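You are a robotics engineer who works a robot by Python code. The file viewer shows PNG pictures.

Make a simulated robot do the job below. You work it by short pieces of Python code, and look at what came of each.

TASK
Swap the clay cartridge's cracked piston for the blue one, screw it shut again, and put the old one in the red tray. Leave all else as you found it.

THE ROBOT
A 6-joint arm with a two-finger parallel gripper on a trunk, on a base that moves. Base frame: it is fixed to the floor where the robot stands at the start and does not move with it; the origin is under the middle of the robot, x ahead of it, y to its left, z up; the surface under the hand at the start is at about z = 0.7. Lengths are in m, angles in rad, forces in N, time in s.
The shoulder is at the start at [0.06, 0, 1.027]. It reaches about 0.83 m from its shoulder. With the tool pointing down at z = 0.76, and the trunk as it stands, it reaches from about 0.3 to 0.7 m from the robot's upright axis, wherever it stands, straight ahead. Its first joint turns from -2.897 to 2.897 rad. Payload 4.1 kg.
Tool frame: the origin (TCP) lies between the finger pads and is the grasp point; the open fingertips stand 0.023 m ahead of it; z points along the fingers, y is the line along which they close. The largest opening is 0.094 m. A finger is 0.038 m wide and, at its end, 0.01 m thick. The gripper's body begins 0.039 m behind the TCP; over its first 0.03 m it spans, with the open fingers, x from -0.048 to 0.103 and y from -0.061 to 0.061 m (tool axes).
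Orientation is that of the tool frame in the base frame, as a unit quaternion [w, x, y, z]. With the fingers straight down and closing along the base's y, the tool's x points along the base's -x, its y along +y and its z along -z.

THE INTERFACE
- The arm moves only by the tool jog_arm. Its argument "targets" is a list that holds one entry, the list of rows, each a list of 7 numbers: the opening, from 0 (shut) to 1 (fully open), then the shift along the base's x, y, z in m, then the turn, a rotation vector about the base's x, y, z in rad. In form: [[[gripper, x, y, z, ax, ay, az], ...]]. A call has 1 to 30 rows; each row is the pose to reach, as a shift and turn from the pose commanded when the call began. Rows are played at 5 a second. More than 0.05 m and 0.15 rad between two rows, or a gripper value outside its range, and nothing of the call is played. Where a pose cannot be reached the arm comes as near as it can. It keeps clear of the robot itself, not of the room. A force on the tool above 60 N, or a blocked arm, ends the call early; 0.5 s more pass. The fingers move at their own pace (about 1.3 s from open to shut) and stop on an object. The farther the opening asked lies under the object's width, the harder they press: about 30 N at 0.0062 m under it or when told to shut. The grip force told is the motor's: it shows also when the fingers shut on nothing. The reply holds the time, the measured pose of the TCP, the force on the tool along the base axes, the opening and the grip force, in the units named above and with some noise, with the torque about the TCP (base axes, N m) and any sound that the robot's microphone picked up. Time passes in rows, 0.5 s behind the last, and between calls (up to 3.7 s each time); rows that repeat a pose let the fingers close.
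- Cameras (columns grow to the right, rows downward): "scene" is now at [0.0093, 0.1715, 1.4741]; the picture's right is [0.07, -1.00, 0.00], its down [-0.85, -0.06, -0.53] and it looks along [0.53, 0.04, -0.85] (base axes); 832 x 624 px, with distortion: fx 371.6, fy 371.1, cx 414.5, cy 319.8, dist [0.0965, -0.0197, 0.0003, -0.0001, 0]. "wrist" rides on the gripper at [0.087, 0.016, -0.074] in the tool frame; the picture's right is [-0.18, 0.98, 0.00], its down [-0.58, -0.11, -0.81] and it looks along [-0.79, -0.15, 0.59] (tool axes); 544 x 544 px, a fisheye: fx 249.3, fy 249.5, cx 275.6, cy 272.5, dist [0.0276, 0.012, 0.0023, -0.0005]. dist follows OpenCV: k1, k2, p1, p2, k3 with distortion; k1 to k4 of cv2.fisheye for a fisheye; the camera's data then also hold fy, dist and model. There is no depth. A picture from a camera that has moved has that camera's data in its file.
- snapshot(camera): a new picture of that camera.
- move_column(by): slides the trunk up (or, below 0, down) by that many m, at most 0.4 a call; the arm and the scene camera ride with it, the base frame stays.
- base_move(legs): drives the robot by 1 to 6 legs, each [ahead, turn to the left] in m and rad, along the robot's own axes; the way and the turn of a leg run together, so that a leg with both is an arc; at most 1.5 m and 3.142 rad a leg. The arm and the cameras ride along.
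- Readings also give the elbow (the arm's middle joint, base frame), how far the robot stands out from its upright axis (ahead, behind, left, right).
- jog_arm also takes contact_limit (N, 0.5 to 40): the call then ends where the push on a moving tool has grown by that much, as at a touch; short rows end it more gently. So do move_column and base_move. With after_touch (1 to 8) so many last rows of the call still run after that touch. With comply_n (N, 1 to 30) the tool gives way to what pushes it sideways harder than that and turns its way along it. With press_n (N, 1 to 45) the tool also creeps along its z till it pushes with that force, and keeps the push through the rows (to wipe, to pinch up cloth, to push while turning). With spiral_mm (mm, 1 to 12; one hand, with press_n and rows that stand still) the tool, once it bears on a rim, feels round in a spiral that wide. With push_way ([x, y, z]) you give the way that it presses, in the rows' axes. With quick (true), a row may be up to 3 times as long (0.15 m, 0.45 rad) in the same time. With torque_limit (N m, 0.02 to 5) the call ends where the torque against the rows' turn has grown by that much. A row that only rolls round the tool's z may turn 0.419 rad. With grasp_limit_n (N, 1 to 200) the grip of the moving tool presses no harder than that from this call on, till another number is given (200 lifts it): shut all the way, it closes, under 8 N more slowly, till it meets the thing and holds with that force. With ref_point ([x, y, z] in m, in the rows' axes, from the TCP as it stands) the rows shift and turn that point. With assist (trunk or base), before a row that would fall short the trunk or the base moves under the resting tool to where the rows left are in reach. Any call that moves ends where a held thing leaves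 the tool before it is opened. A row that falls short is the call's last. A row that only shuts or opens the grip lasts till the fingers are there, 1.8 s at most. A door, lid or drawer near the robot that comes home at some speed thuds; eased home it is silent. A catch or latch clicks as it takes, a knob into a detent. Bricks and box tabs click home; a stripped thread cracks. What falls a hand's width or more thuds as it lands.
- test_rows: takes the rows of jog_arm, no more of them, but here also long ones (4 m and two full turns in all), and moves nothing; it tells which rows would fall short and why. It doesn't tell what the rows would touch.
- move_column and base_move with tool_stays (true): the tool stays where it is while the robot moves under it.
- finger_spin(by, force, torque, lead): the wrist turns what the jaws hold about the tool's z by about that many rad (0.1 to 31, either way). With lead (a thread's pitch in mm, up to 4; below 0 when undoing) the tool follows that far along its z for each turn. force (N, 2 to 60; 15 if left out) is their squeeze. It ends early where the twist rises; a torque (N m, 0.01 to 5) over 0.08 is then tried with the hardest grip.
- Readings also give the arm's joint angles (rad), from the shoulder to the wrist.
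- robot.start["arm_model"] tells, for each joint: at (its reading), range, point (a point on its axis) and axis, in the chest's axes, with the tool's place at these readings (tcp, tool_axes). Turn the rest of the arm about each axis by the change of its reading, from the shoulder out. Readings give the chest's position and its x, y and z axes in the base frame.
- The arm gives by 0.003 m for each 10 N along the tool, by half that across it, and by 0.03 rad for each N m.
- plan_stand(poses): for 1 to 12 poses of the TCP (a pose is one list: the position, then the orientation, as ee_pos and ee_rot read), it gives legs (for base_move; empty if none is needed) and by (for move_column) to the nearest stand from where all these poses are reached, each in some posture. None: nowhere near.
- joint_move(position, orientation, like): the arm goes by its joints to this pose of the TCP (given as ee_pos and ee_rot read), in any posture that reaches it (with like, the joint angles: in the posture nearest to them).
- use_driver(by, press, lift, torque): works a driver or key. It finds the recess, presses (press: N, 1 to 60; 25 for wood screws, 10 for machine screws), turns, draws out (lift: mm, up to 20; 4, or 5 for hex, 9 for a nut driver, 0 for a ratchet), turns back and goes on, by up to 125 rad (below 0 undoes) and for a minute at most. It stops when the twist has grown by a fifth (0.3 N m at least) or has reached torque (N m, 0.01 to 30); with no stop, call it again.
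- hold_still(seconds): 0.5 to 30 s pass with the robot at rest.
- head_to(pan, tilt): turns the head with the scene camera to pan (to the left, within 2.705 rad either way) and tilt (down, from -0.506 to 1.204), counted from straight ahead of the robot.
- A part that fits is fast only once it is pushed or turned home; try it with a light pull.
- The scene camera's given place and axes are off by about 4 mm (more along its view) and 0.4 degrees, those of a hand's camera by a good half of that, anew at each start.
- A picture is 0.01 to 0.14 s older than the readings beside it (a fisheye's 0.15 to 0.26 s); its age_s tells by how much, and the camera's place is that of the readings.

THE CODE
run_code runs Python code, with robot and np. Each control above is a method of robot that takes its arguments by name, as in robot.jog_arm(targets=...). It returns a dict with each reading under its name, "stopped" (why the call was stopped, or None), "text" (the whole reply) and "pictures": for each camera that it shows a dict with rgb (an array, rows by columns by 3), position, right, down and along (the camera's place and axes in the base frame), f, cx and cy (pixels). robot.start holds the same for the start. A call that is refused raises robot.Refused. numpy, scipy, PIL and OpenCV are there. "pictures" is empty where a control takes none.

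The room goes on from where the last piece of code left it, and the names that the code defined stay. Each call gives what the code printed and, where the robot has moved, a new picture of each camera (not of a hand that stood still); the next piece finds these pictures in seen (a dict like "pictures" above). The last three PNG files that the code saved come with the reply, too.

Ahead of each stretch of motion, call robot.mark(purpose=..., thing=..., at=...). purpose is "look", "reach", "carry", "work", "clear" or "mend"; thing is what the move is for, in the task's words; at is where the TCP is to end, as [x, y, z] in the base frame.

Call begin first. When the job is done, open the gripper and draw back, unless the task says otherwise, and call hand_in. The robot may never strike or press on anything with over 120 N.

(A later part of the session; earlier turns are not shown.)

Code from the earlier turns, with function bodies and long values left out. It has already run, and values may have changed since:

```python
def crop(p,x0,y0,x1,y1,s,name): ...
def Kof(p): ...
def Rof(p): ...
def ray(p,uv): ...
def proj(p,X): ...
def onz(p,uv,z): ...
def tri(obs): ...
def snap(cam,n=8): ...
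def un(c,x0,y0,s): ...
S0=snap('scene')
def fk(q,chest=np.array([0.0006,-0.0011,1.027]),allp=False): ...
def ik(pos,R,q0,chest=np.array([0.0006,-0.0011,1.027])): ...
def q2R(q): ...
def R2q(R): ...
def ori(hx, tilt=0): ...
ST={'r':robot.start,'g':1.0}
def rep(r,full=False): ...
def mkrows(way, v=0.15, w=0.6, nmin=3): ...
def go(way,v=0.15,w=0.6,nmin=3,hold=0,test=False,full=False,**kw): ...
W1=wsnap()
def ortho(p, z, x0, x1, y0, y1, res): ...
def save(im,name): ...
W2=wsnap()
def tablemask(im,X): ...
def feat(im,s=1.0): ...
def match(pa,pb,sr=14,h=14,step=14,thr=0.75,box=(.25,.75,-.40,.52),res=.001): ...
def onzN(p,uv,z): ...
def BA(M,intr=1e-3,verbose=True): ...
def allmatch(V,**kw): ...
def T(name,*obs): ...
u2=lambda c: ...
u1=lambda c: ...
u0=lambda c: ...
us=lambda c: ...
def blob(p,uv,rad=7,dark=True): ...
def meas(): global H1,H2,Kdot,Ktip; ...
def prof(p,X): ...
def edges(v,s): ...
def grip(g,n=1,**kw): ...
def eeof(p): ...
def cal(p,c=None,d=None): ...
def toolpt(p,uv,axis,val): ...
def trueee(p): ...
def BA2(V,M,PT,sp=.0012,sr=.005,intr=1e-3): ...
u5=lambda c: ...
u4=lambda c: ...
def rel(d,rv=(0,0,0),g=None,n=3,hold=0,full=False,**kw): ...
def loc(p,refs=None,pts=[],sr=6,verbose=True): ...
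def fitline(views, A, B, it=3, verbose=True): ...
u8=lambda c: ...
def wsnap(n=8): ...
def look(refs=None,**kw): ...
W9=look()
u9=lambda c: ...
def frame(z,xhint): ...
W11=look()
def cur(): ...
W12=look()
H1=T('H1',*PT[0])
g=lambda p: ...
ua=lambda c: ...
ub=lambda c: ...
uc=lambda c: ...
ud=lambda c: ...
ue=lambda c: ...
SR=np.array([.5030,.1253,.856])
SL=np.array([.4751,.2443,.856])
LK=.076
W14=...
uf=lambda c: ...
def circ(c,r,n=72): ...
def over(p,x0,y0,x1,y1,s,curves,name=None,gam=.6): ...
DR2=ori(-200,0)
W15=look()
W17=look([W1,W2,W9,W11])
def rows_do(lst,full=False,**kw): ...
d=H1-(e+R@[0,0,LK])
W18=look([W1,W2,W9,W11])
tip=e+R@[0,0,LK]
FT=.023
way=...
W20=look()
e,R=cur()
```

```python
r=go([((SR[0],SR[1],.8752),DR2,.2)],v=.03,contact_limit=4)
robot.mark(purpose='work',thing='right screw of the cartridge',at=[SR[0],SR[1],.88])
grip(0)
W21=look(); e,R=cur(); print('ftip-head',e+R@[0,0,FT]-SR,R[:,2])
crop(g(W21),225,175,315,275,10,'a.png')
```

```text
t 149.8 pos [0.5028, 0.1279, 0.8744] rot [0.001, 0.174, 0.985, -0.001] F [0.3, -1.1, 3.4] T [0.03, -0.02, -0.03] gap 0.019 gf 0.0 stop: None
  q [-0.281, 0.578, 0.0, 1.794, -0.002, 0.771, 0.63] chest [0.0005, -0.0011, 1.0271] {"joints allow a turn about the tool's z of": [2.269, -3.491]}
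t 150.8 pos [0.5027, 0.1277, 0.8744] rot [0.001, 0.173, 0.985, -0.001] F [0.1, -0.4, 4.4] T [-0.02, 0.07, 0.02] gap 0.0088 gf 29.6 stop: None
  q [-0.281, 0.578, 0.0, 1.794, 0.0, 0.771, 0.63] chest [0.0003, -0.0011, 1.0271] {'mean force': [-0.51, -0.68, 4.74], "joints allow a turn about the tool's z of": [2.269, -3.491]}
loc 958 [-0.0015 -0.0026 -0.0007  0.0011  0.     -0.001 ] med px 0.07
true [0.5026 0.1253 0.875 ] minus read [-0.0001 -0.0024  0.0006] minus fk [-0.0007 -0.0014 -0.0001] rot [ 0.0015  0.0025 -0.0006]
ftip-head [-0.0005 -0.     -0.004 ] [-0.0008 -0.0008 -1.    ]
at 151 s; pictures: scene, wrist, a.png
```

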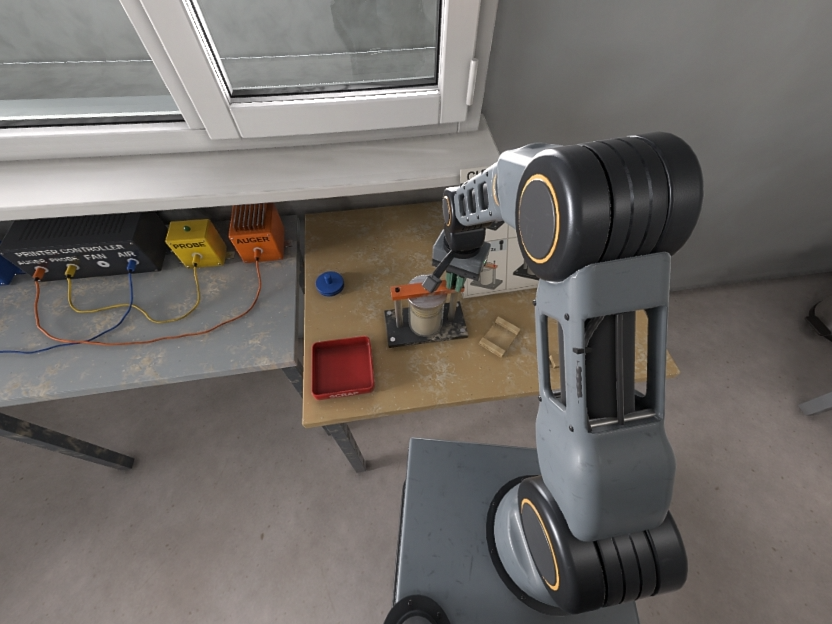

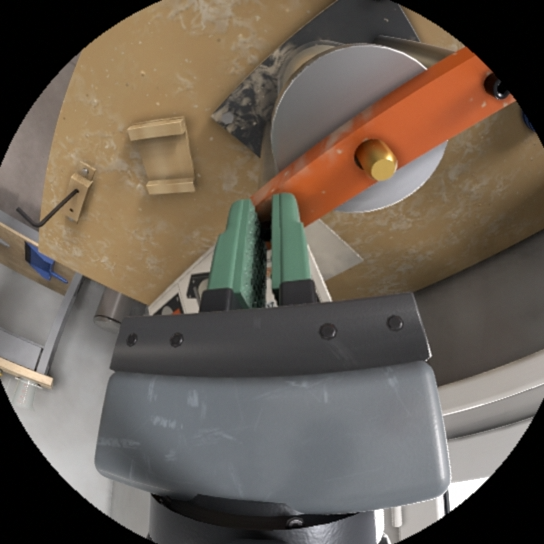

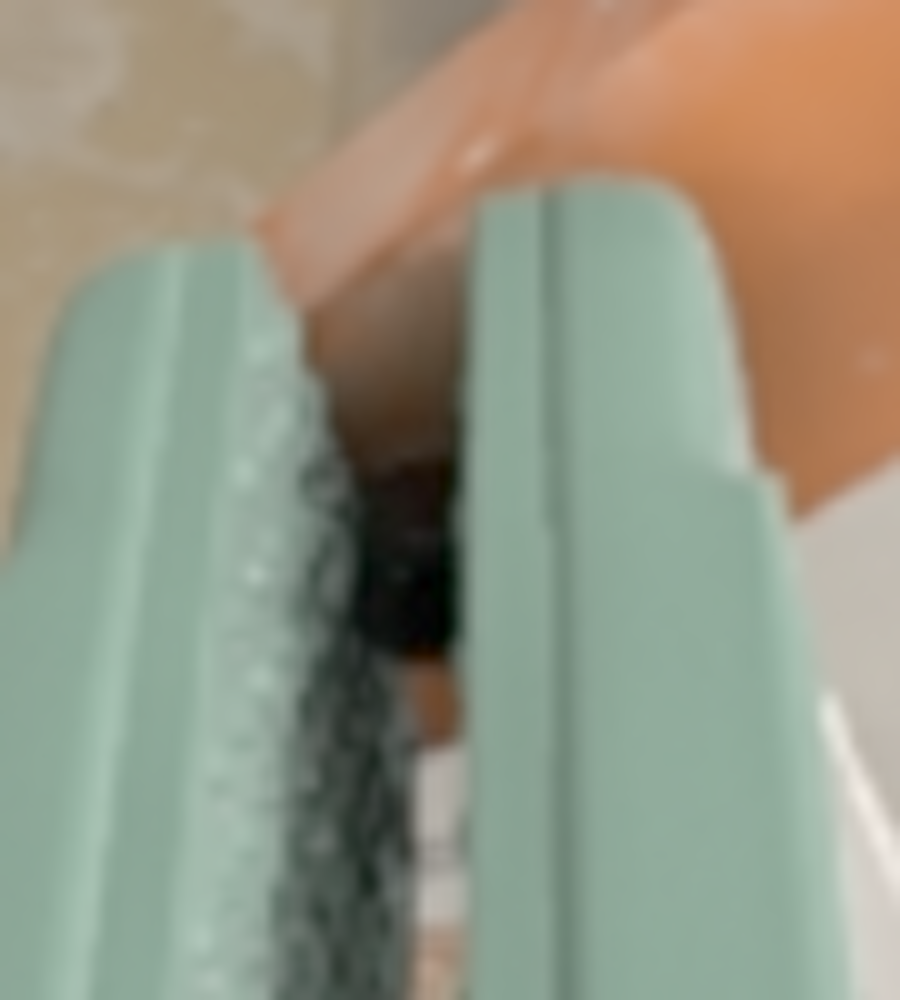

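```python
r=rows_do([[.16,0,0,.001],[.16,.0003,0,.0021]])
r=rep(robot.finger_spin(by=-31,force=15,lead=-1.0),True)
W22=look(); e,R=cur(); print('ftip-head',e+R@[0,0,FT]-SR,R[:,2])
crop(g(W22),225,175,315,275,10,'a.png')
```

```text
t 151.5 pos [0.5026, 0.1278, 0.8744] rot [0.001, 0.173, 0.985, -0.001] F [0.7, -0.4, 1.0] T [-0.02, 0.02, -0.01] gap 0.0147 gf 0.0 stop: None
  q [-0.281, 0.576, 0.0, 1.796, 0.0, 0.77, 0.628] chest [0.0006, -0.001, 1.027] {"joints allow a turn about the tool's z of": [2.269, -3.491]}
time_s: 190.1
ee_pos: [0.5022, 0.1271, 0.8823]
ee_rot: [-0.001, 0.987, -0.162, 0.001]
ft_force: [-0.4, 0.7, 0.1]
torque: [0.01, 0.0, 0.02]
finger_gap: 0.0089
gripper_force: 17.1
joint angles: [-0.281, 0.56, 0.0, 1.796, 0.0, 0.784, -2.536]
elbow: [0.2474, 0.058, 1.2712]
trunk travel left (down, up): [-0.457, 0.133]
robot x, y, heading: [0.0016, 0.0007, -0.003]
stands out: [0.609, 0.255, 0.282, 0.268]
chest position: [0.0006, -0.001, 1.027]
chest axes: [[1.0, 0.0, 0.0], [0.0, 1.0, -0.0001], [0.0, 0.0001, 1.0]]
head pan, tilt: [0.072, 1.012]
fingers rolled: -18.85
strokes: 7
stopped: it has come off its thread and is still held
loc 424 [-0.001  -0.0024  0.0006 -0.0013 -0.0004 -0.0005] med px 0.07
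true [0.5038 0.1246 0.8824] minus read [ 0.0016 -0.0025  0.0001] minus fk [ 0.0005 -0.0023 -0.0004] rot [-0.0032  0.0012  0.0008]
ftip-head [ 0.0008 -0.0008  0.0034] [ 0.0011 -0.0016 -1.    ]
at 190 s; pictures: scene, wrist, a.png
```

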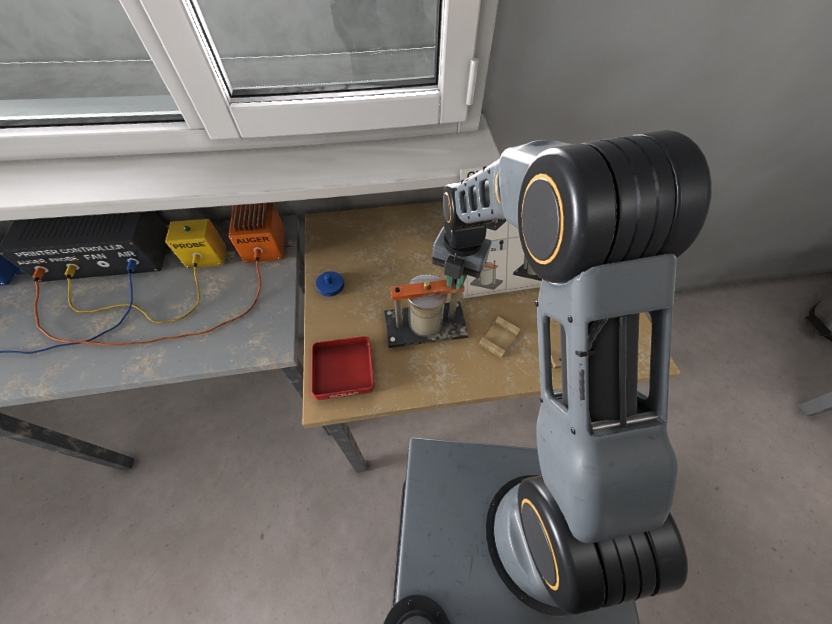

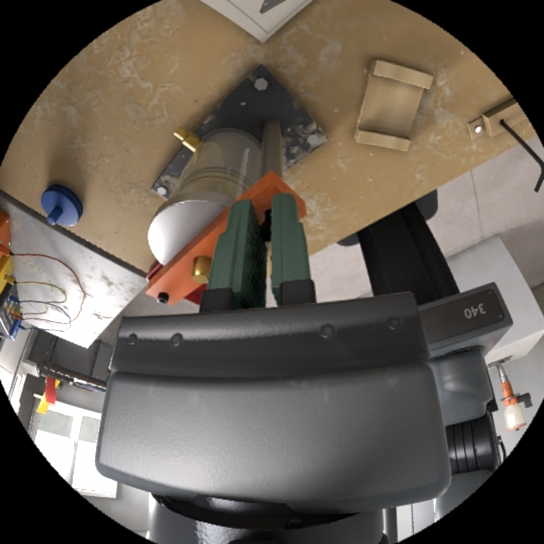

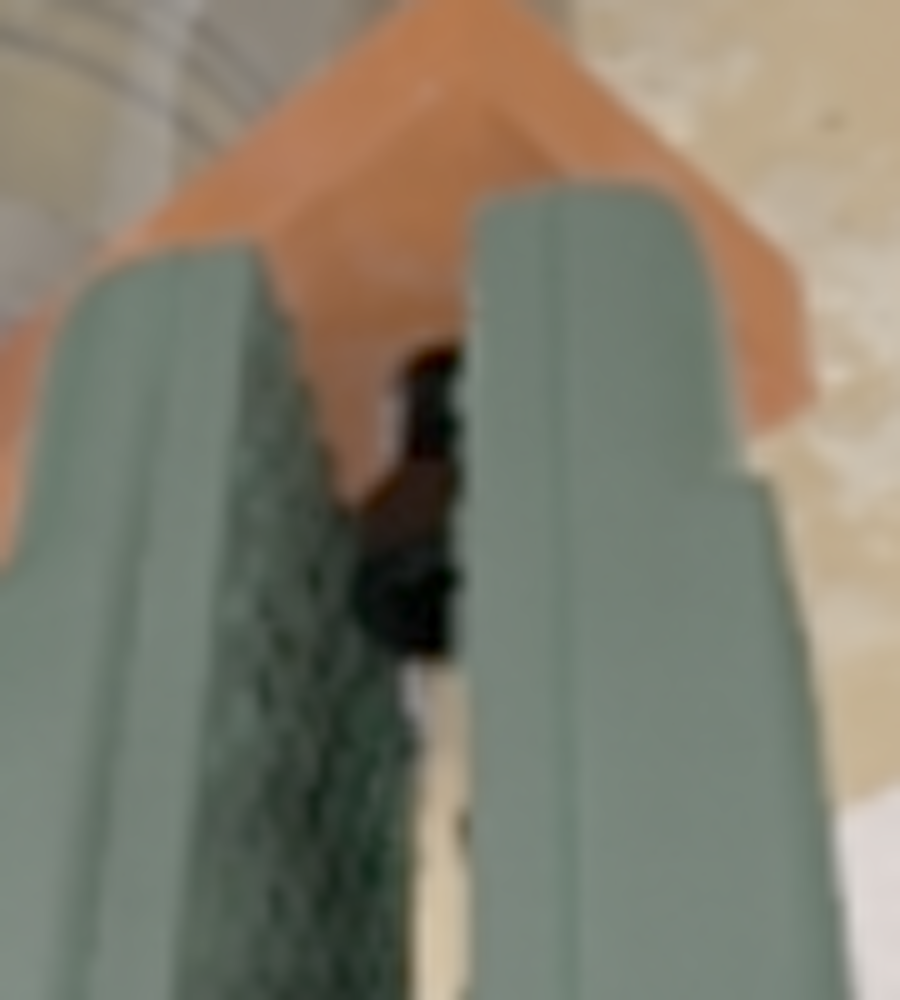

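```python
e,R=cur()
robot.mark(purpose='clear',thing='right screw of the cartridge',at=list(e+[0,0,.02]))
r=rows_do([[.2,0,0,-.003]]) if False else None
g0=ST['r']['finger_gap']/.094-.035
r=rows_do([[g0,0,0,-.0015],[g0,0,0,-.003],[.21,0,0,-.003]])
robot.mark(purpose='reach',thing='left screw of the cartridge',at=[SL[0],SL[1],.876])
W23=look(); e,R=cur()
DR3=ori(-215,0)
way=[(e+[0,0,.018],R,.21),((.489,.186,.905),ori(-115,0),.21),((SL[0]+.0005,SL[1]+.001,.895),ori(-205,0),.21),((SL[0]+.0005,SL[1]+.001,.885),DR3,.21)]
r=go(way,v=.08,w=.7)
W24=look(); e,R=cur(); print('ftip-head',e+R@[0,0,FT]-SL,R[:,2])
over(W24,235,175,315,255,12,[circ(SL+[0,0,.0005],.005),circ(SL-[0,0,.0055],.005)],'a.png')
crop(g(W23),225,175,315,275,8,'b.png')
```

```text
t 191.0 pos [0.5032, 0.1275, 0.88] rot [-0.001, 0.987, -0.161, 0.001] F [-0.4, -0.5, -0.6] T [0.02, -0.02, -0.03] gap 0.0197 gf 0.1 stop: None
  q [-0.279, 0.567, 0.0, 1.796, 0.0, 0.777, -2.538] chest [0.0006, -0.001, 1.027] {"joints allow a turn about the tool's z of": [5.411, -0.349]}
loc 410 [-0.0013 -0.0016 -0.0006 -0.0031  0.0001  0.0002] med px 0.07
true [0.5038 0.1242 0.8797] minus read [ 0.0006 -0.0033 -0.0003] minus fk [ 0.0001 -0.0018  0.0001] rot [-0.0032  0.0013 -0.0013]
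t 197.0 pos [0.4753, 0.2482, 0.8844] rot [-0.001, 0.3, 0.954, -0.002] F [-0.4, -0.3, 0.5] T [-0.01, 0.01, 0.03] gap 0.0197 gf 0.0 stop: None
  q [-0.539, 0.616, 0.0, 1.691, 0.0, 0.84, 1.148] chest [0.0007, -0.0009, 1.027] {"joints allow a turn about the tool's z of": [1.745, -4.014]}
loc 960 [-0.0007 -0.0041  0.0004  0.0001 -0.0034  0.0128] med px 0.11
true [0.474  0.2446 0.886 ] minus read [-0.0013 -0.0036  0.0016] minus fk [-0.0011 -0.0024  0.0014] rot [ 0.0027 -0.0019  0.0126]
ftip-head [-0.0011  0.0002  0.007 ] [-0.0012 -0.0006 -1.    ]
at 197 s; pictures: scene, wrist, a.png, b.png
```

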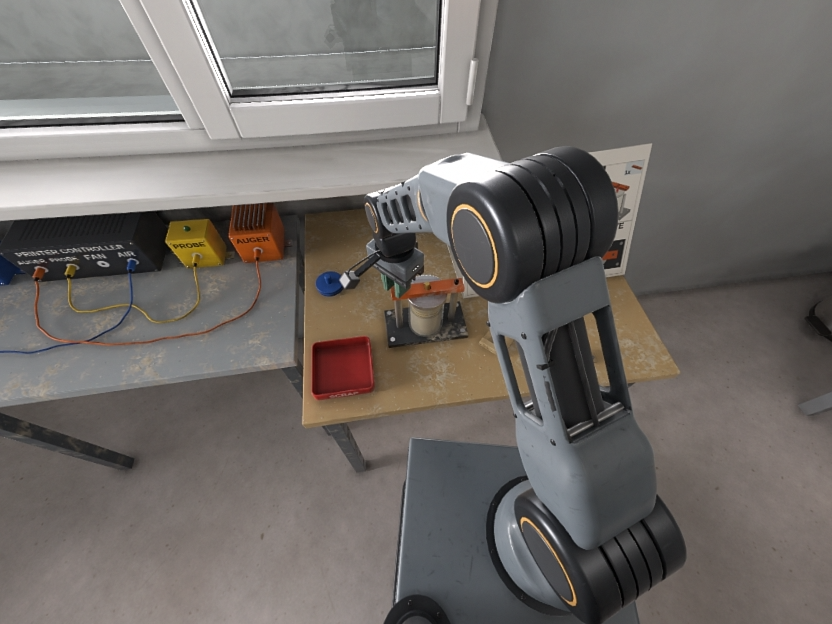

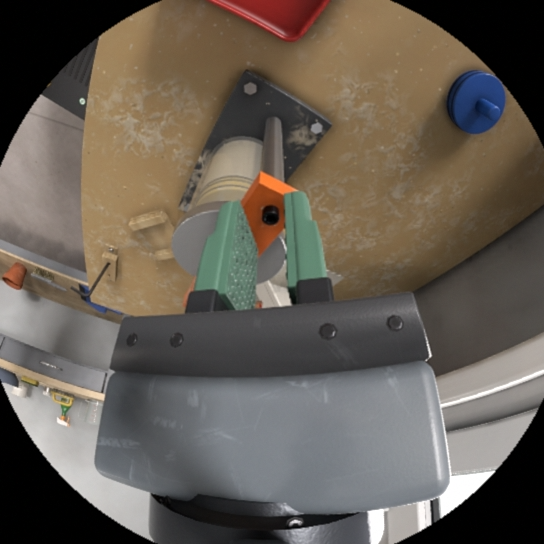

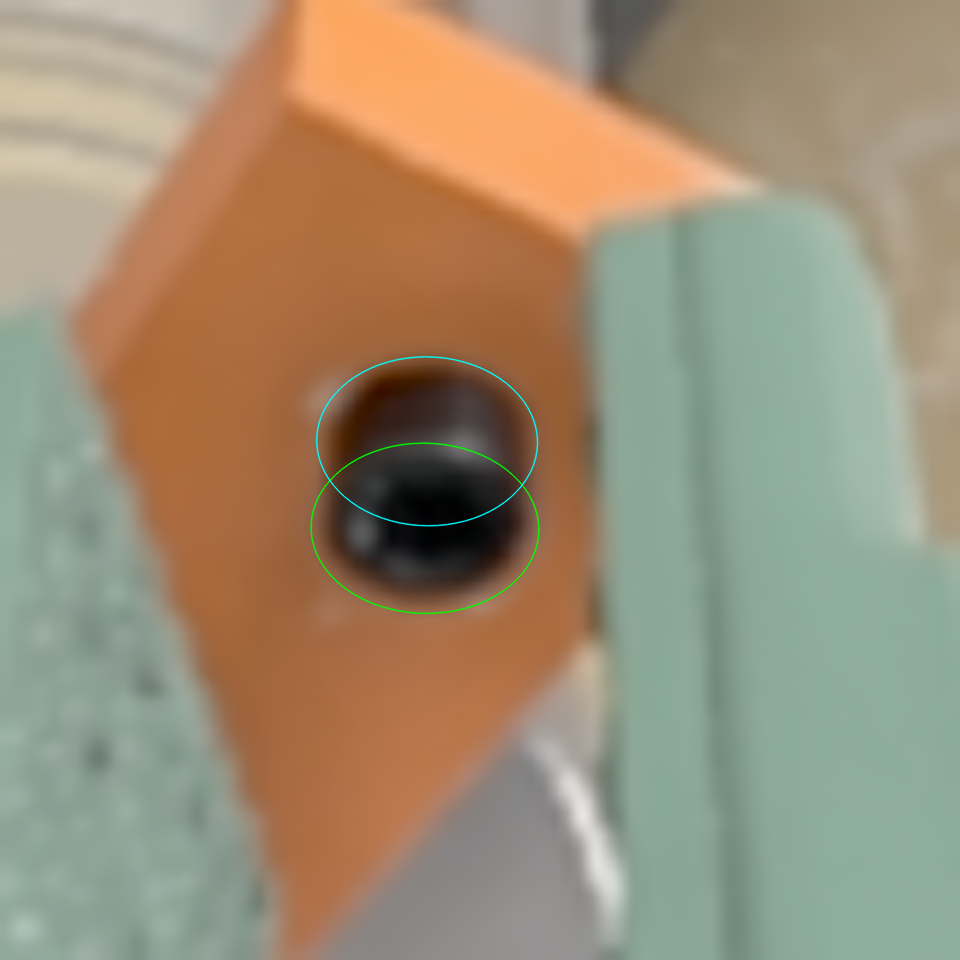

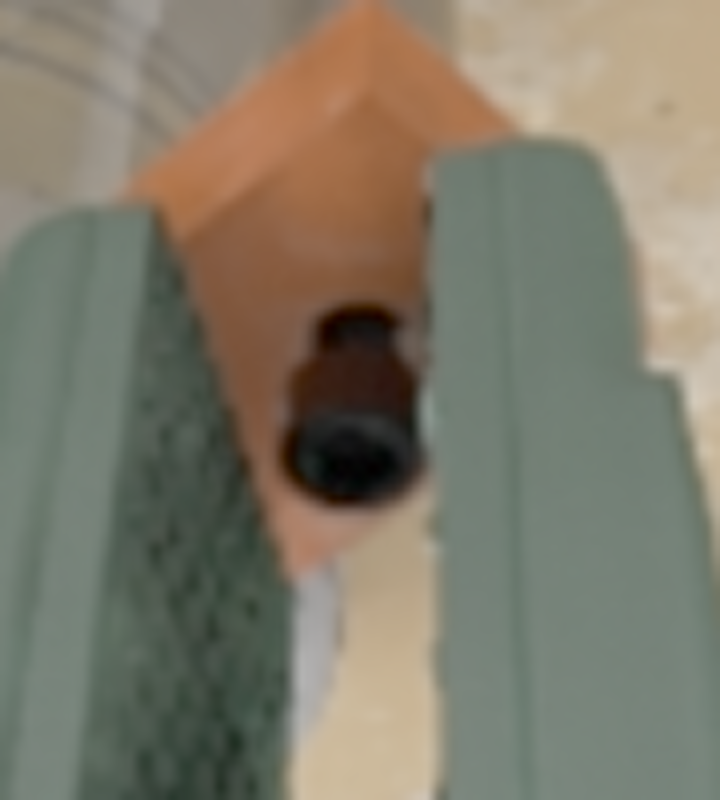

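```python
r=rel([.001,-.0002,-.009],n=4,contact_limit=3)
robot.mark(purpose='work',thing='left screw of the cartridge',at=[SL[0],SL[1],.884])
if r['ft_force'][2]<1.5:
    r=rep(robot.finger_spin(by=-31,force=15,lead=-1.0),True)
W25=look(); e,R=cur(); print('ftip-head',e+R@[0,0,FT]-SL,R[:,2])
crop(g(W25),225,175,315,275,10,'a.png')
```

```text
t 198.0 pos [0.4757, 0.2479, 0.8769] rot [-0.002, 0.299, 0.954, -0.002] F [-0.5, 0.2, -0.3] T [0.0, 0.01, -0.01] gap 0.0197 gf 0.0 stop: None
  q [-0.539, 0.634, 0.0, 1.689, 0.0, 0.824, 1.145] chest [0.0006, -0.0009, 1.027] {"joints allow a turn about the tool's z of": [1.745, -4.014]}
time_s: 256.2
ee_pos: [0.4752, 0.2486, 0.8865]
ee_rot: [0.007, 1.0, -0.028, 0.002]
ft_force: [0.5, 0.0, 0.2]
torque: [-0.01, 0.0, 0.01]
finger_gap: 0.0087
gripper_force: 18.9
joint angles: [-0.546, 0.614, 0.0, 1.688, -0.016, 0.843, -2.529]
elbow: [0.2399, 0.1095, 1.2608]
trunk travel left (down, up): [-0.457, 0.133]
robot x, y, heading: [0.0016, 0.0007, -0.003]
stands out: [0.59, 0.255, 0.306, 0.268]
chest position: [0.0006, -0.001, 1.027]
chest axes: [[1.0, 0.0, 0.0], [0.0, 1.0, -0.0001], [0.0, 0.0001, 1.0]]
head pan, tilt: [0.072, 1.012]
fingers rolled: -28.798
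strokes: 10
stopped: it has come off its thread and is still held
loc 133 [-0.0015 -0.0018 -0.0011 -0.0029 -0.0031  0.0009] med px 0.12
true [0.4753 0.2454 0.8861] minus read [ 0.0001 -0.0032 -0.0004] minus fk [ 0.0001 -0.0031 -0.0003] rot [-0.0006 -0.0047 -0.0007]
ftip-head [0.0004 0.0008 0.0071] [ 0.0083 -0.0148 -0.9999]
at 256 s; pictures: scene, wrist, a.png
```

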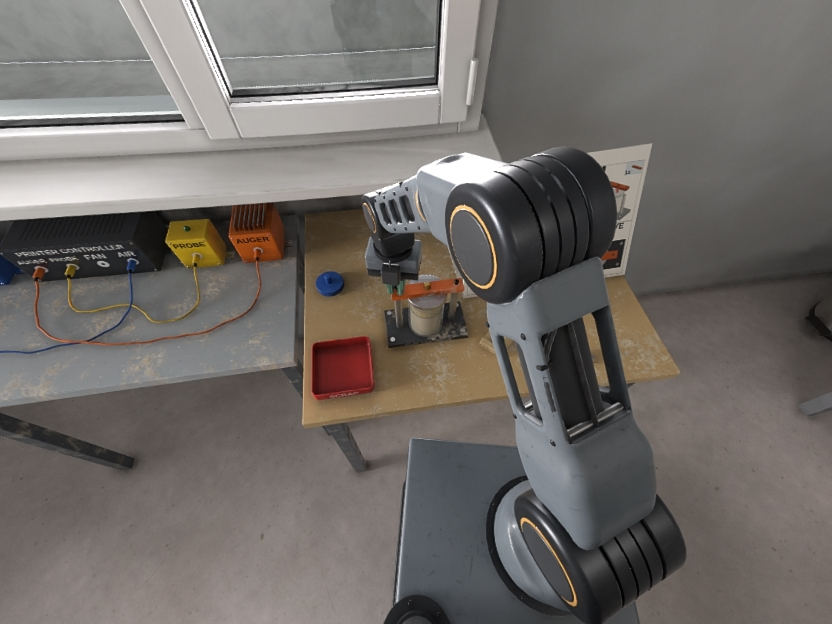

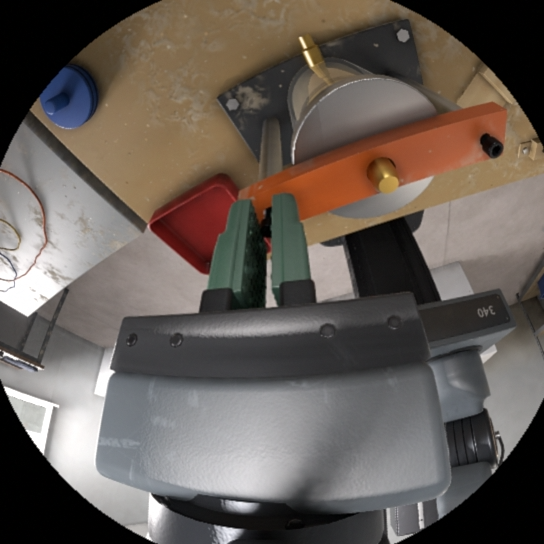

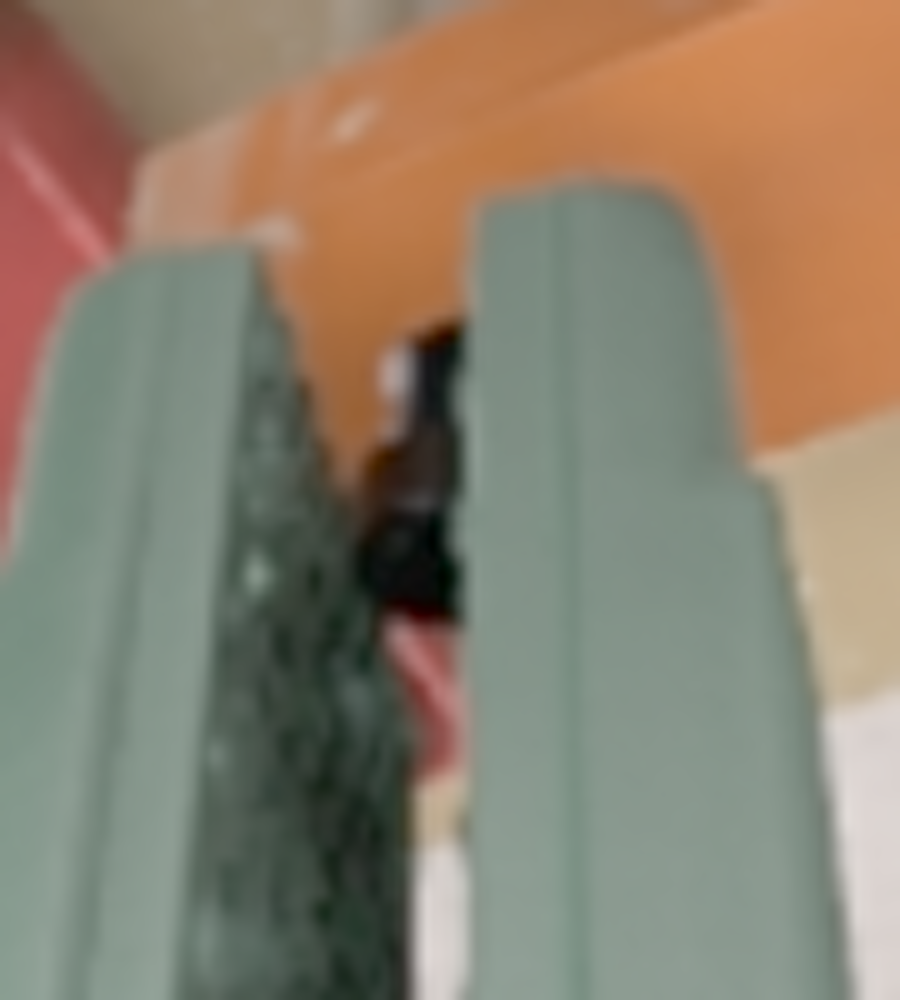

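```python
e,R=cur()
robot.mark(purpose='clear',thing='left screw of the cartridge',at=list(e+[0,0,.015]))
r=rows_do([[g0,0,0,-.002],[g0,0,0,-.0038],[.21,0,0,-.0038]])
CC=(SR+SL)/2; BH=-76.8; BR=ori(BH,0)
robot.mark(purpose='reach',thing='orange bar of the cartridge',at=[CC[0],CC[1],.865])
ST['true']=(e-[0,0,.0038],R); ST['truefor']=ST['r']
way=[(e+[0,0,.012],R,.25),((CC[0]-.003,CC[1]+.012,.902),ori(-62,0),.45),((CC[0],CC[1],.882),BR,.47)]
r=go(way,v=.08,w=.6)
REF=[S0,W1,W12,W14,W15,W17]
W26=look(); e,R=cur(); print('ftip-C',e+R@[0,0,FT]-CC,R[:,2])
ub_=BR[:,0]; nb_=BR[:,1]
def rect(c,u,a,b):
    n=np.array([-u[1],u[0],0]); return np.vstack([np.linspace(np.array(c)+u*a*s0+n*b*t0,np.array(c)+u*a*s1+n*b*t1,20) for (s0,t0),(s1,t1) in zip([(1,1),(1,-1),(-1,-1),(-1,1)],[(1,-1),(-1,-1),(-1,1),(1,1)])])
over(W26,150,40,400,320,4,[rect([CC[0],CC[1],.850],ub_,.075,.014),circ([CC[0],CC[1],.863],.006),circ(SR+[0,0,.004],.005),circ([CC[0],CC[1],.838],.04)],'a.png')
```

```text
t 257.2 pos [0.4756, 0.249, 0.8826] rot [0.007, 1.0, -0.028, 0.002] F [0.0, 0.8, 0.1] T [0.01, -0.01, -0.02] gap 0.0197 gf 0.1 stop: None
  q [-0.546, 0.621, 0.0, 1.688, -0.016, 0.834, -2.529] chest [0.0006, -0.001, 1.027] {"joints allow a turn about the tool's z of": [5.411, -0.349]}
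t 260.5 pos [0.4889, 0.1879, 0.882] rot [-0.003, 0.785, -0.62, -0.001] F [-0.2, 0.0, -0.2] T [0.03, 0.01, 0.03] gap 0.0429 gf 0.0 stop: None
  q [-0.412, 0.579, 0.0, 1.765, 0.007, 0.792, -1.396] chest [0.0006, -0.001, 1.027] {"joints allow a turn about the tool's z of": [4.363, -1.571]}
loc 677 [-0.0006 -0.0025 -0.0019 -0.0008  0.0029  0.001 ] med px 0.07
true [0.4895 0.1837 0.8817] minus read [ 0.0006 -0.0042 -0.0003] minus fk [-0.0002 -0.0038 -0.0005] rot [-0.0003  0.0019 -0.0007]
ftip-C [ 0.0005 -0.001   0.0027] [ 0.0003  0.0056 -1.    ]
at 260 s; pictures: scene, wrist, a.png
```

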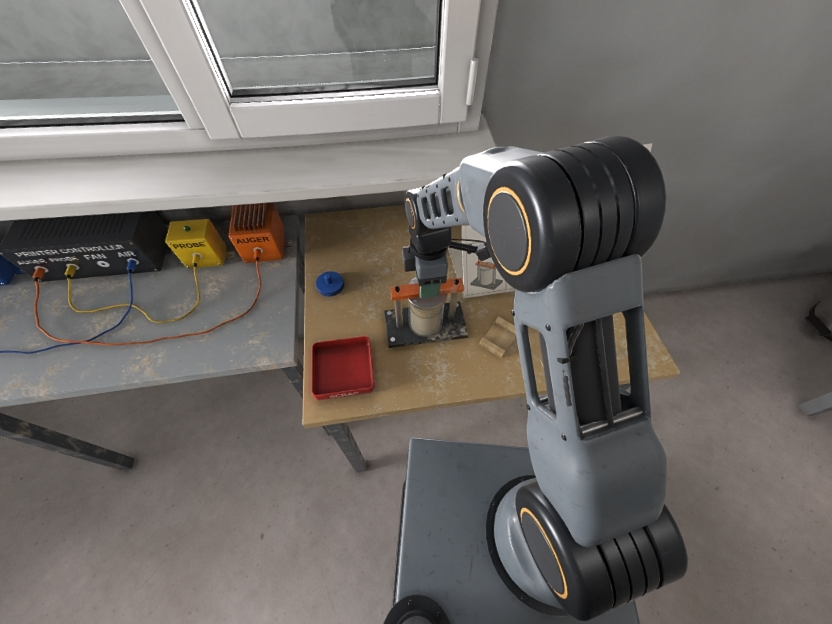

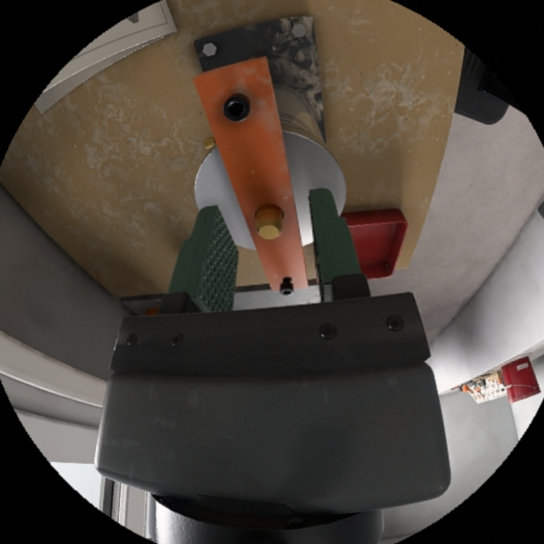

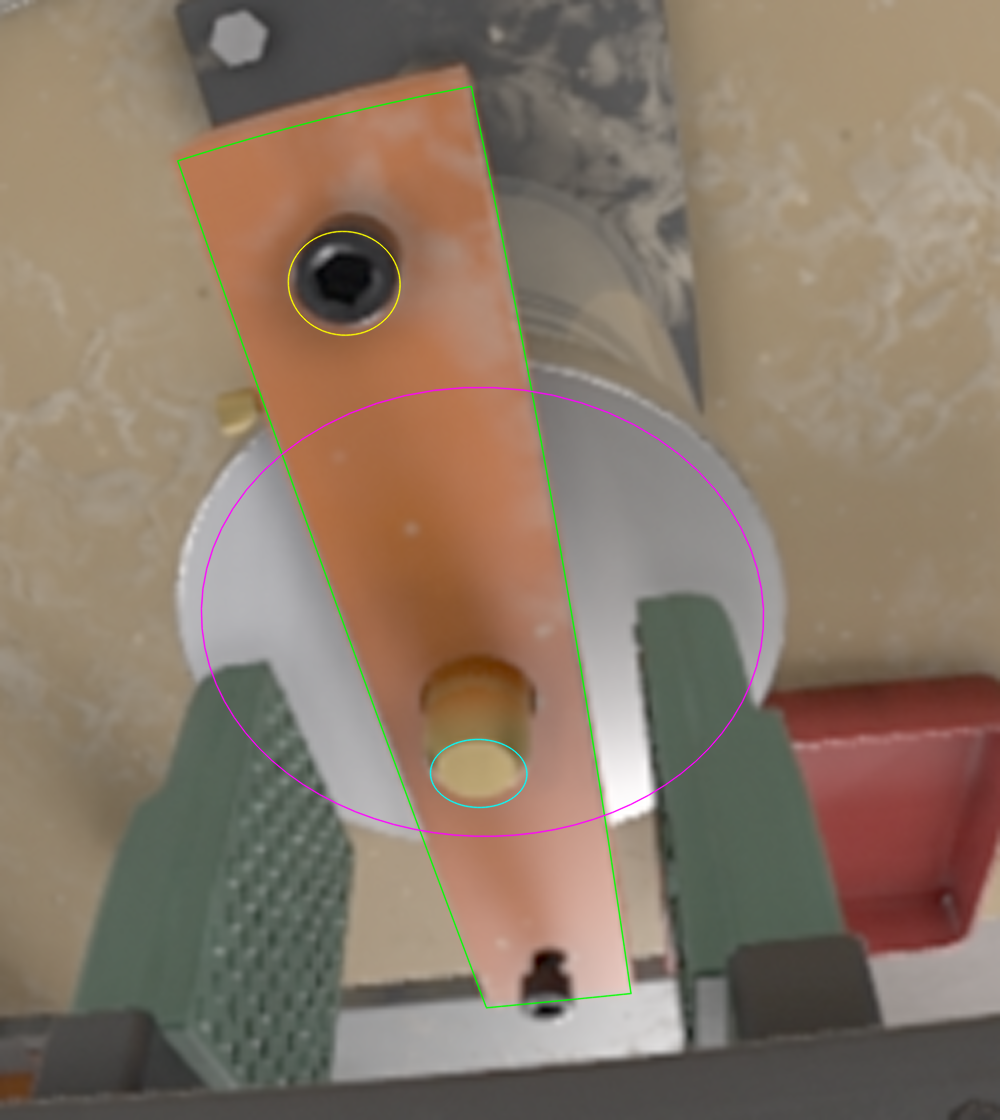

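```python
r=go([((CC[0],CC[1],.8655),BR,.42)],v=.03,contact_limit=3)
grip(0)
W27=look(); BARG=cur(); BARr=ST['r']
robot.mark(purpose='carry',thing='orange bar with both screws',at=[.365,.157,.728])
r=rel([0,0,.036],n=8,hold=2,contact_limit=7)
W28=look(); S28=snap('scene')
crop(g(W28),150,40,400,320,4,'a.png'); crop(S28,375,250,485,340,9,'b.png')
```

```text
t 261.9 pos [0.4876, 0.1902, 0.8663] rot [0.0, 0.784, -0.62, 0.001] F [-0.1, 0.0, 0.1] T [0.0, 0.0, 0.0] gap 0.0399 gf 0.1 stop: None
  q [-0.419, 0.611, 0.0, 1.766, -0.005, 0.763, -1.381] chest [0.0006, -0.001, 1.027] {"joints allow a turn about the tool's z of": [4.363, -1.571]}
t 262.7 pos [0.4876, 0.1903, 0.8664] rot [0.0, 0.784, -0.62, 0.001] F [0.6, -0.1, 0.6] T [0.04, 0.03, -0.02] gap 0.0278 gf 30.0 stop: None
  q [-0.419, 0.611, 0.0, 1.768, -0.005, 0.763, -1.381] chest [0.0006, -0.001, 1.027] {'mean force': [0.1, 0.41, 0.02], "joints allow a turn about the tool's z of": [4.363, -1.571]}
loc 693 [-0.0001 -0.0027 -0.0012  0.0001  0.0007  0.0005] med px 0.07
true [0.4884 0.1853 0.8665] minus read [ 0.0008 -0.005   0.0001] minus fk [ 0.0003 -0.0035  0.    ] rot [-0.0017  0.0007  0.0001]
t 264.0 pos [0.4873, 0.1897, 0.8716] rot [0.003, 0.784, -0.621, 0.002] F [-0.1, 0.4, -1.0] T [0.02, -0.01, -0.01] gap 0.0275 gf 30.4 stop: stopped in row 4: the force on the tool changed by as much as was asked; the commanded pose now lies on the row's line, as far along as the tool got
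  q [-0.421, 0.602, 0.0, 1.765, -0.012, 0.777, -1.372] chest [0.0006, -0.001, 1.0271] {"joints allow a turn about the tool's z of": [4.363, -1.571], 'stopped in row 4': "the force on the tool changed by as much as was asked; the commanded pose now lies on the row's line, as far along as the tool got"}
loc 716 [-0.0004 -0.002   0.0004  0.0002  0.0015  0.0012] med px 0.08
true [0.4886 0.1855 0.8715] minus read [ 0.0013 -0.0042 -0.0001] minus fk [ 0.0004 -0.0033 -0.    ] rot [-0.0013 -0.0009  0.    ]
at 264 s; pictures: scene, wrist, a.png, b.png
```

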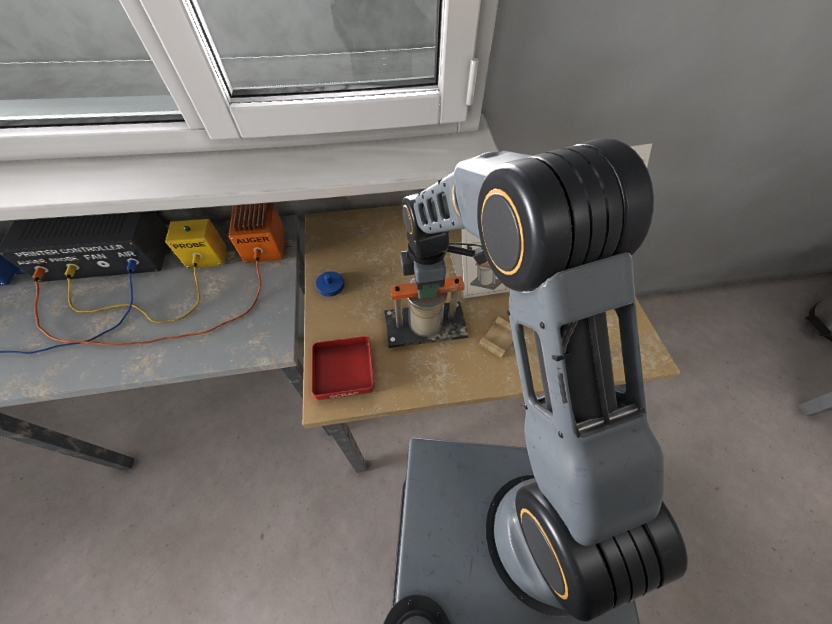

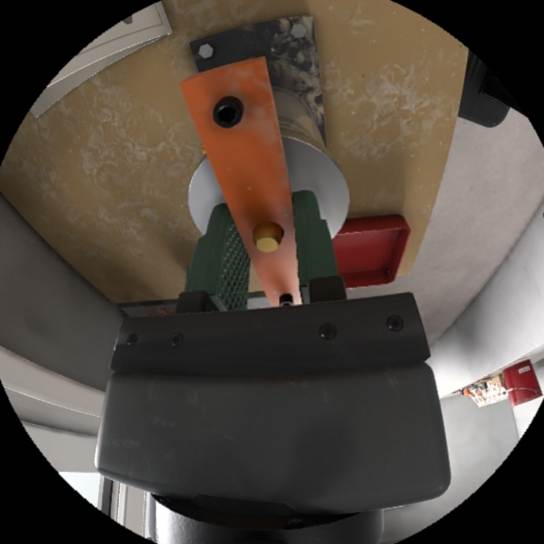

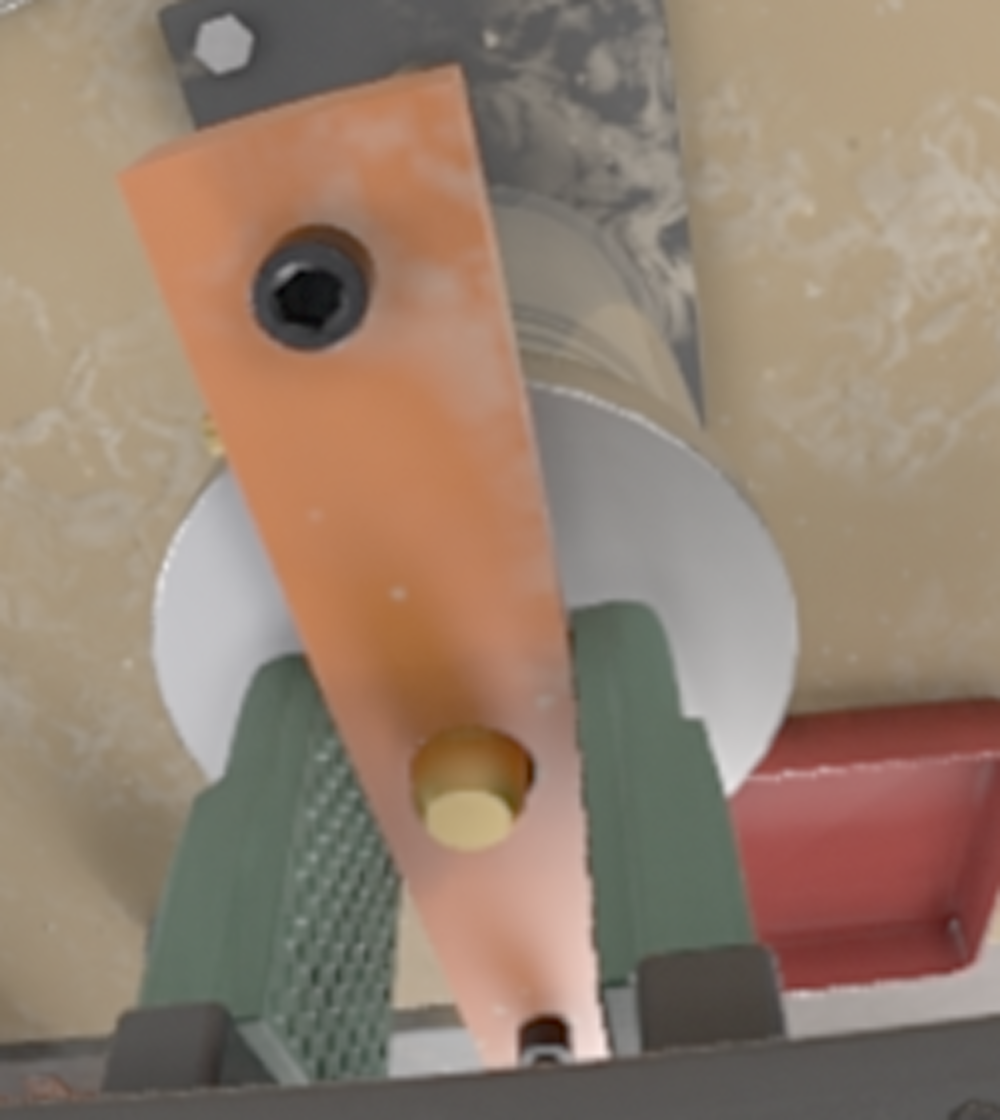

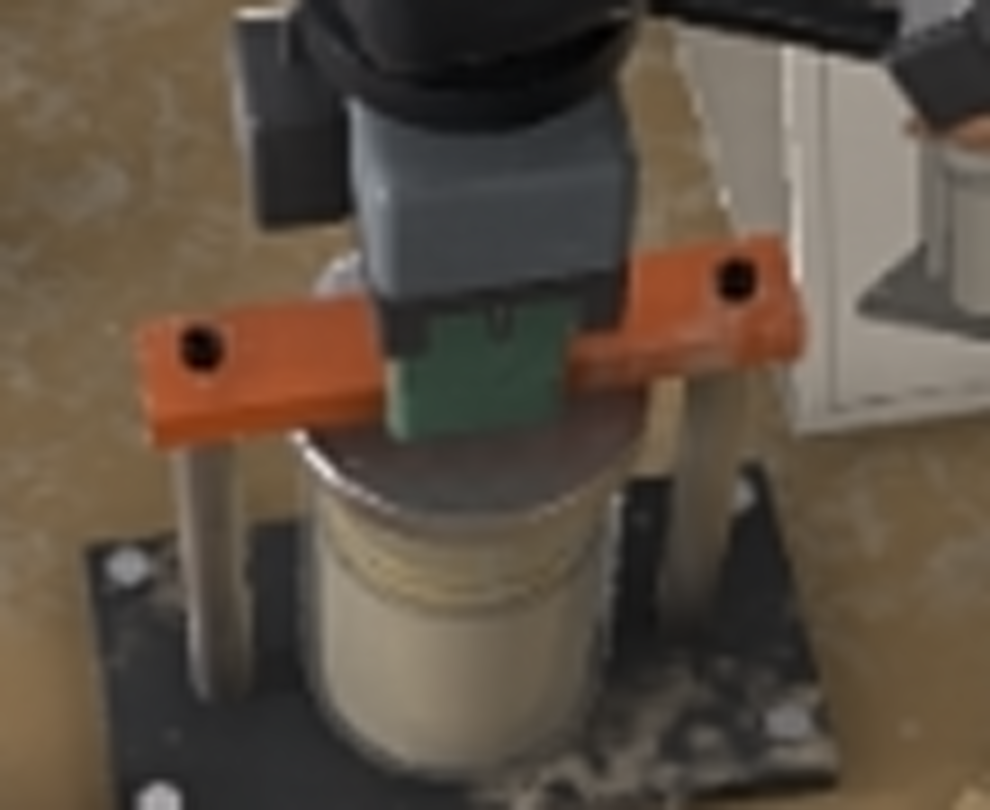

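```python
robot.mark(purpose='work',thing='orange bar with both screws',at=[CC[0],CC[1],.874])
r=rel([0,0,.002],n=2,hold=2,full=True)
W29=look()
save(np.hstack([over(p,170,40,330,320,2.5,[]) for p in (W27,W28,W29)]),'a.png')
```

```text
time_s: 264.9
ee_pos: [0.4876, 0.1901, 0.8723]
ee_rot: [0.001, 0.784, -0.621, 0.002]
ft_force: [-0.9, 0.3, -4.3]
mean force: [-0.13, 0.03, -3.16]
torque: [-0.13, 0.0, 0.0]
finger_gap: 0.0275
gripper_force: 29.9
joint angles: [-0.419, 0.599, 0.0, 1.766, -0.007, 0.778, -1.379]
elbow: [0.2497, 0.0846, 1.2642]
joints allow a turn about the tool's z of: [4.363, -1.571]
trunk travel left (down, up): [-0.457, 0.133]
robot x, y, heading: [0.0016, 0.0007, -0.003]
stands out: [0.543, 0.255, 0.282, 0.268]
chest position: [0.0008, -0.0009, 1.027]
chest axes: [[1.0, 0.0, -0.0002], [0.0, 1.0, -0.0002], [0.0002, 0.0002, 1.0]]
head pan, tilt: [0.072, 1.012]
loc 702 [-0.0006 -0.0031 -0.001   0.0017  0.002  -0.001 ] med px 0.07
true [0.4885 0.1851 0.8727] minus read [ 0.0009 -0.005   0.0004] minus fk [ 0.0001 -0.0035  0.0001] rot [ 0.0003  0.0023 -0.0002]
at 265 s; pictures: scene, wrist, a.png
```

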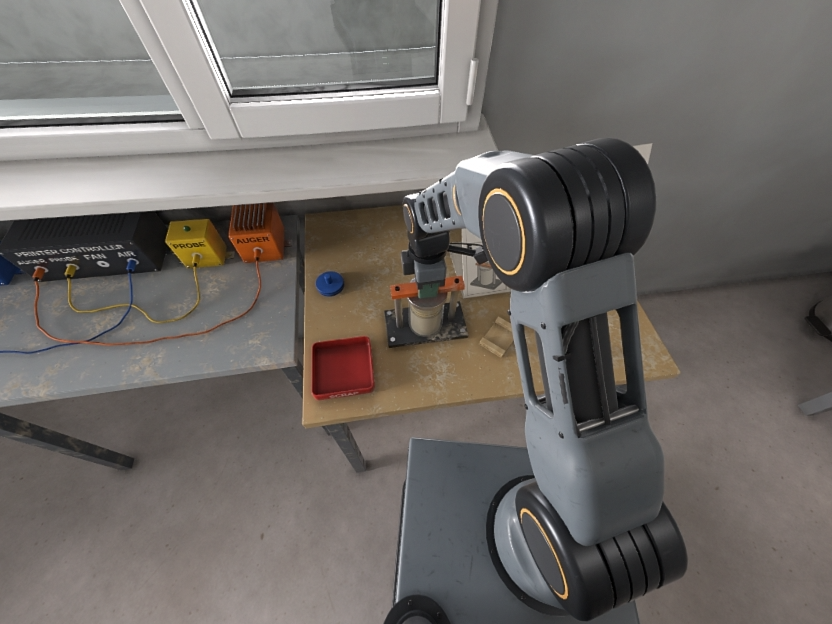

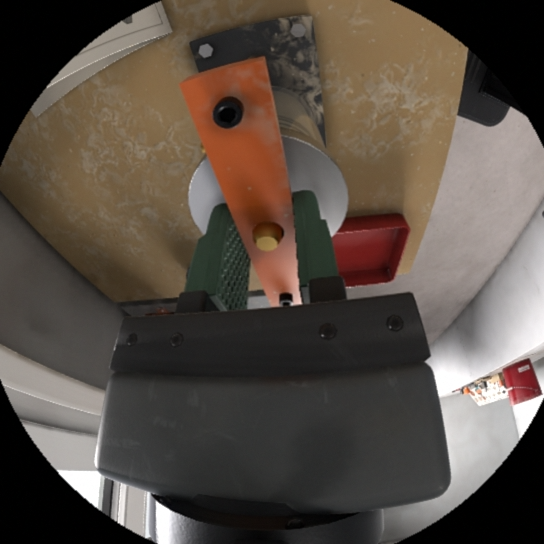

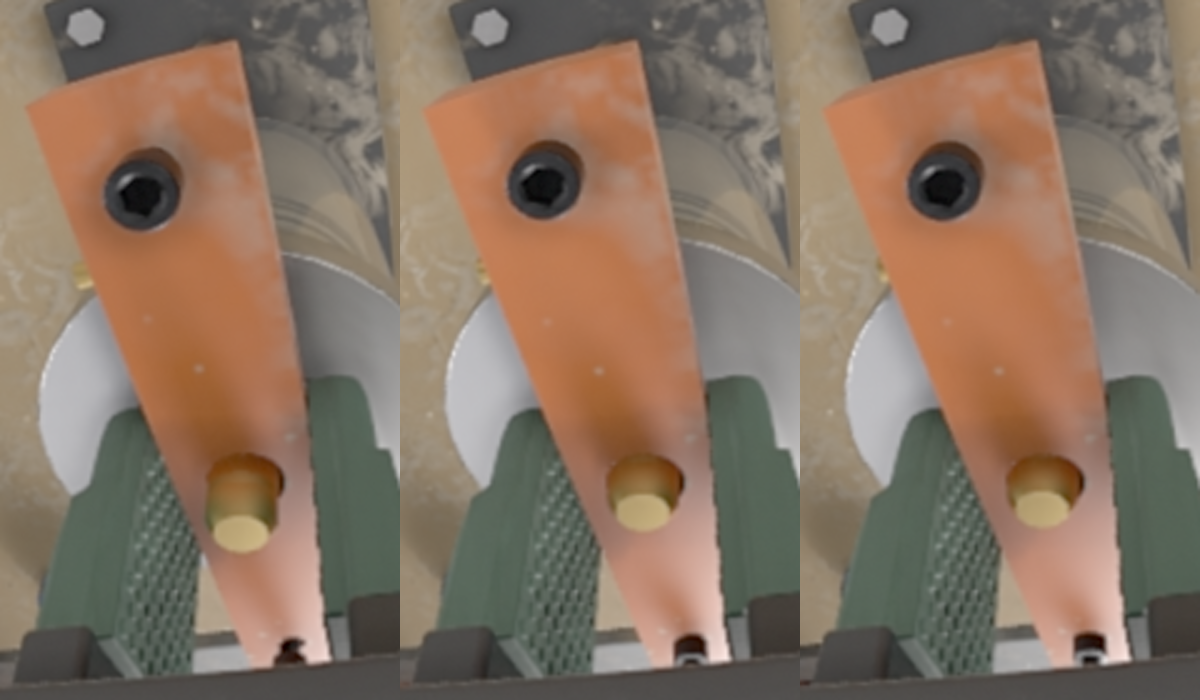

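```python
robot.mark(purpose='mend',thing='left screw caught in its thread',at=[CC[0]+.001,CC[1],.866])
r=rel([.001,.0002,0],[0,0,.018],n=2,hold=2,full=True)
W30=look()
save(np.hstack([over(p,170,40,330,320,3,[]) for p in (W29,W30)]),'a.png')
```

```text
time_s: 265.8
ee_pos: [0.4896, 0.1896, 0.8746]
ee_rot: [-0.001, 0.788, -0.616, 0.0]
ft_force: [0.2, -0.6, -2.0]
mean force: [0.0, 0.04, -1.39]
torque: [-0.01, 0.0, -0.03]
finger_gap: 0.0275
gripper_force: 29.5
joint angles: [-0.415, 0.599, 0.0, 1.761, 0.0, 0.78, -1.401]
elbow: [0.2485, 0.0825, 1.2649]
joints allow a turn about the tool's z of: [4.363, -1.571]
trunk travel left (down, up): [-0.457, 0.133]
robot x, y, heading: [0.0016, 0.0007, -0.003]
stands out: [0.544, 0.255, 0.282, 0.268]
chest position: [0.0007, -0.0009, 1.0271]
chest axes: [[1.0, 0.0, -0.0002], [0.0, 1.0, -0.0001], [0.0002, 0.0001, 1.0]]
head pan, tilt: [0.072, 1.012]
loc 738 [-0.0008 -0.0028 -0.0005 -0.     -0.0003  0.0016] med px 0.08
true [0.4898 0.1855 0.8739] minus read [ 0.0002 -0.0041 -0.0007] minus fk [-0.0004 -0.0028 -0.0001] rot [-0.0026  0.0009  0.0034]
at 266 s; pictures: scene, wrist, a.png
```

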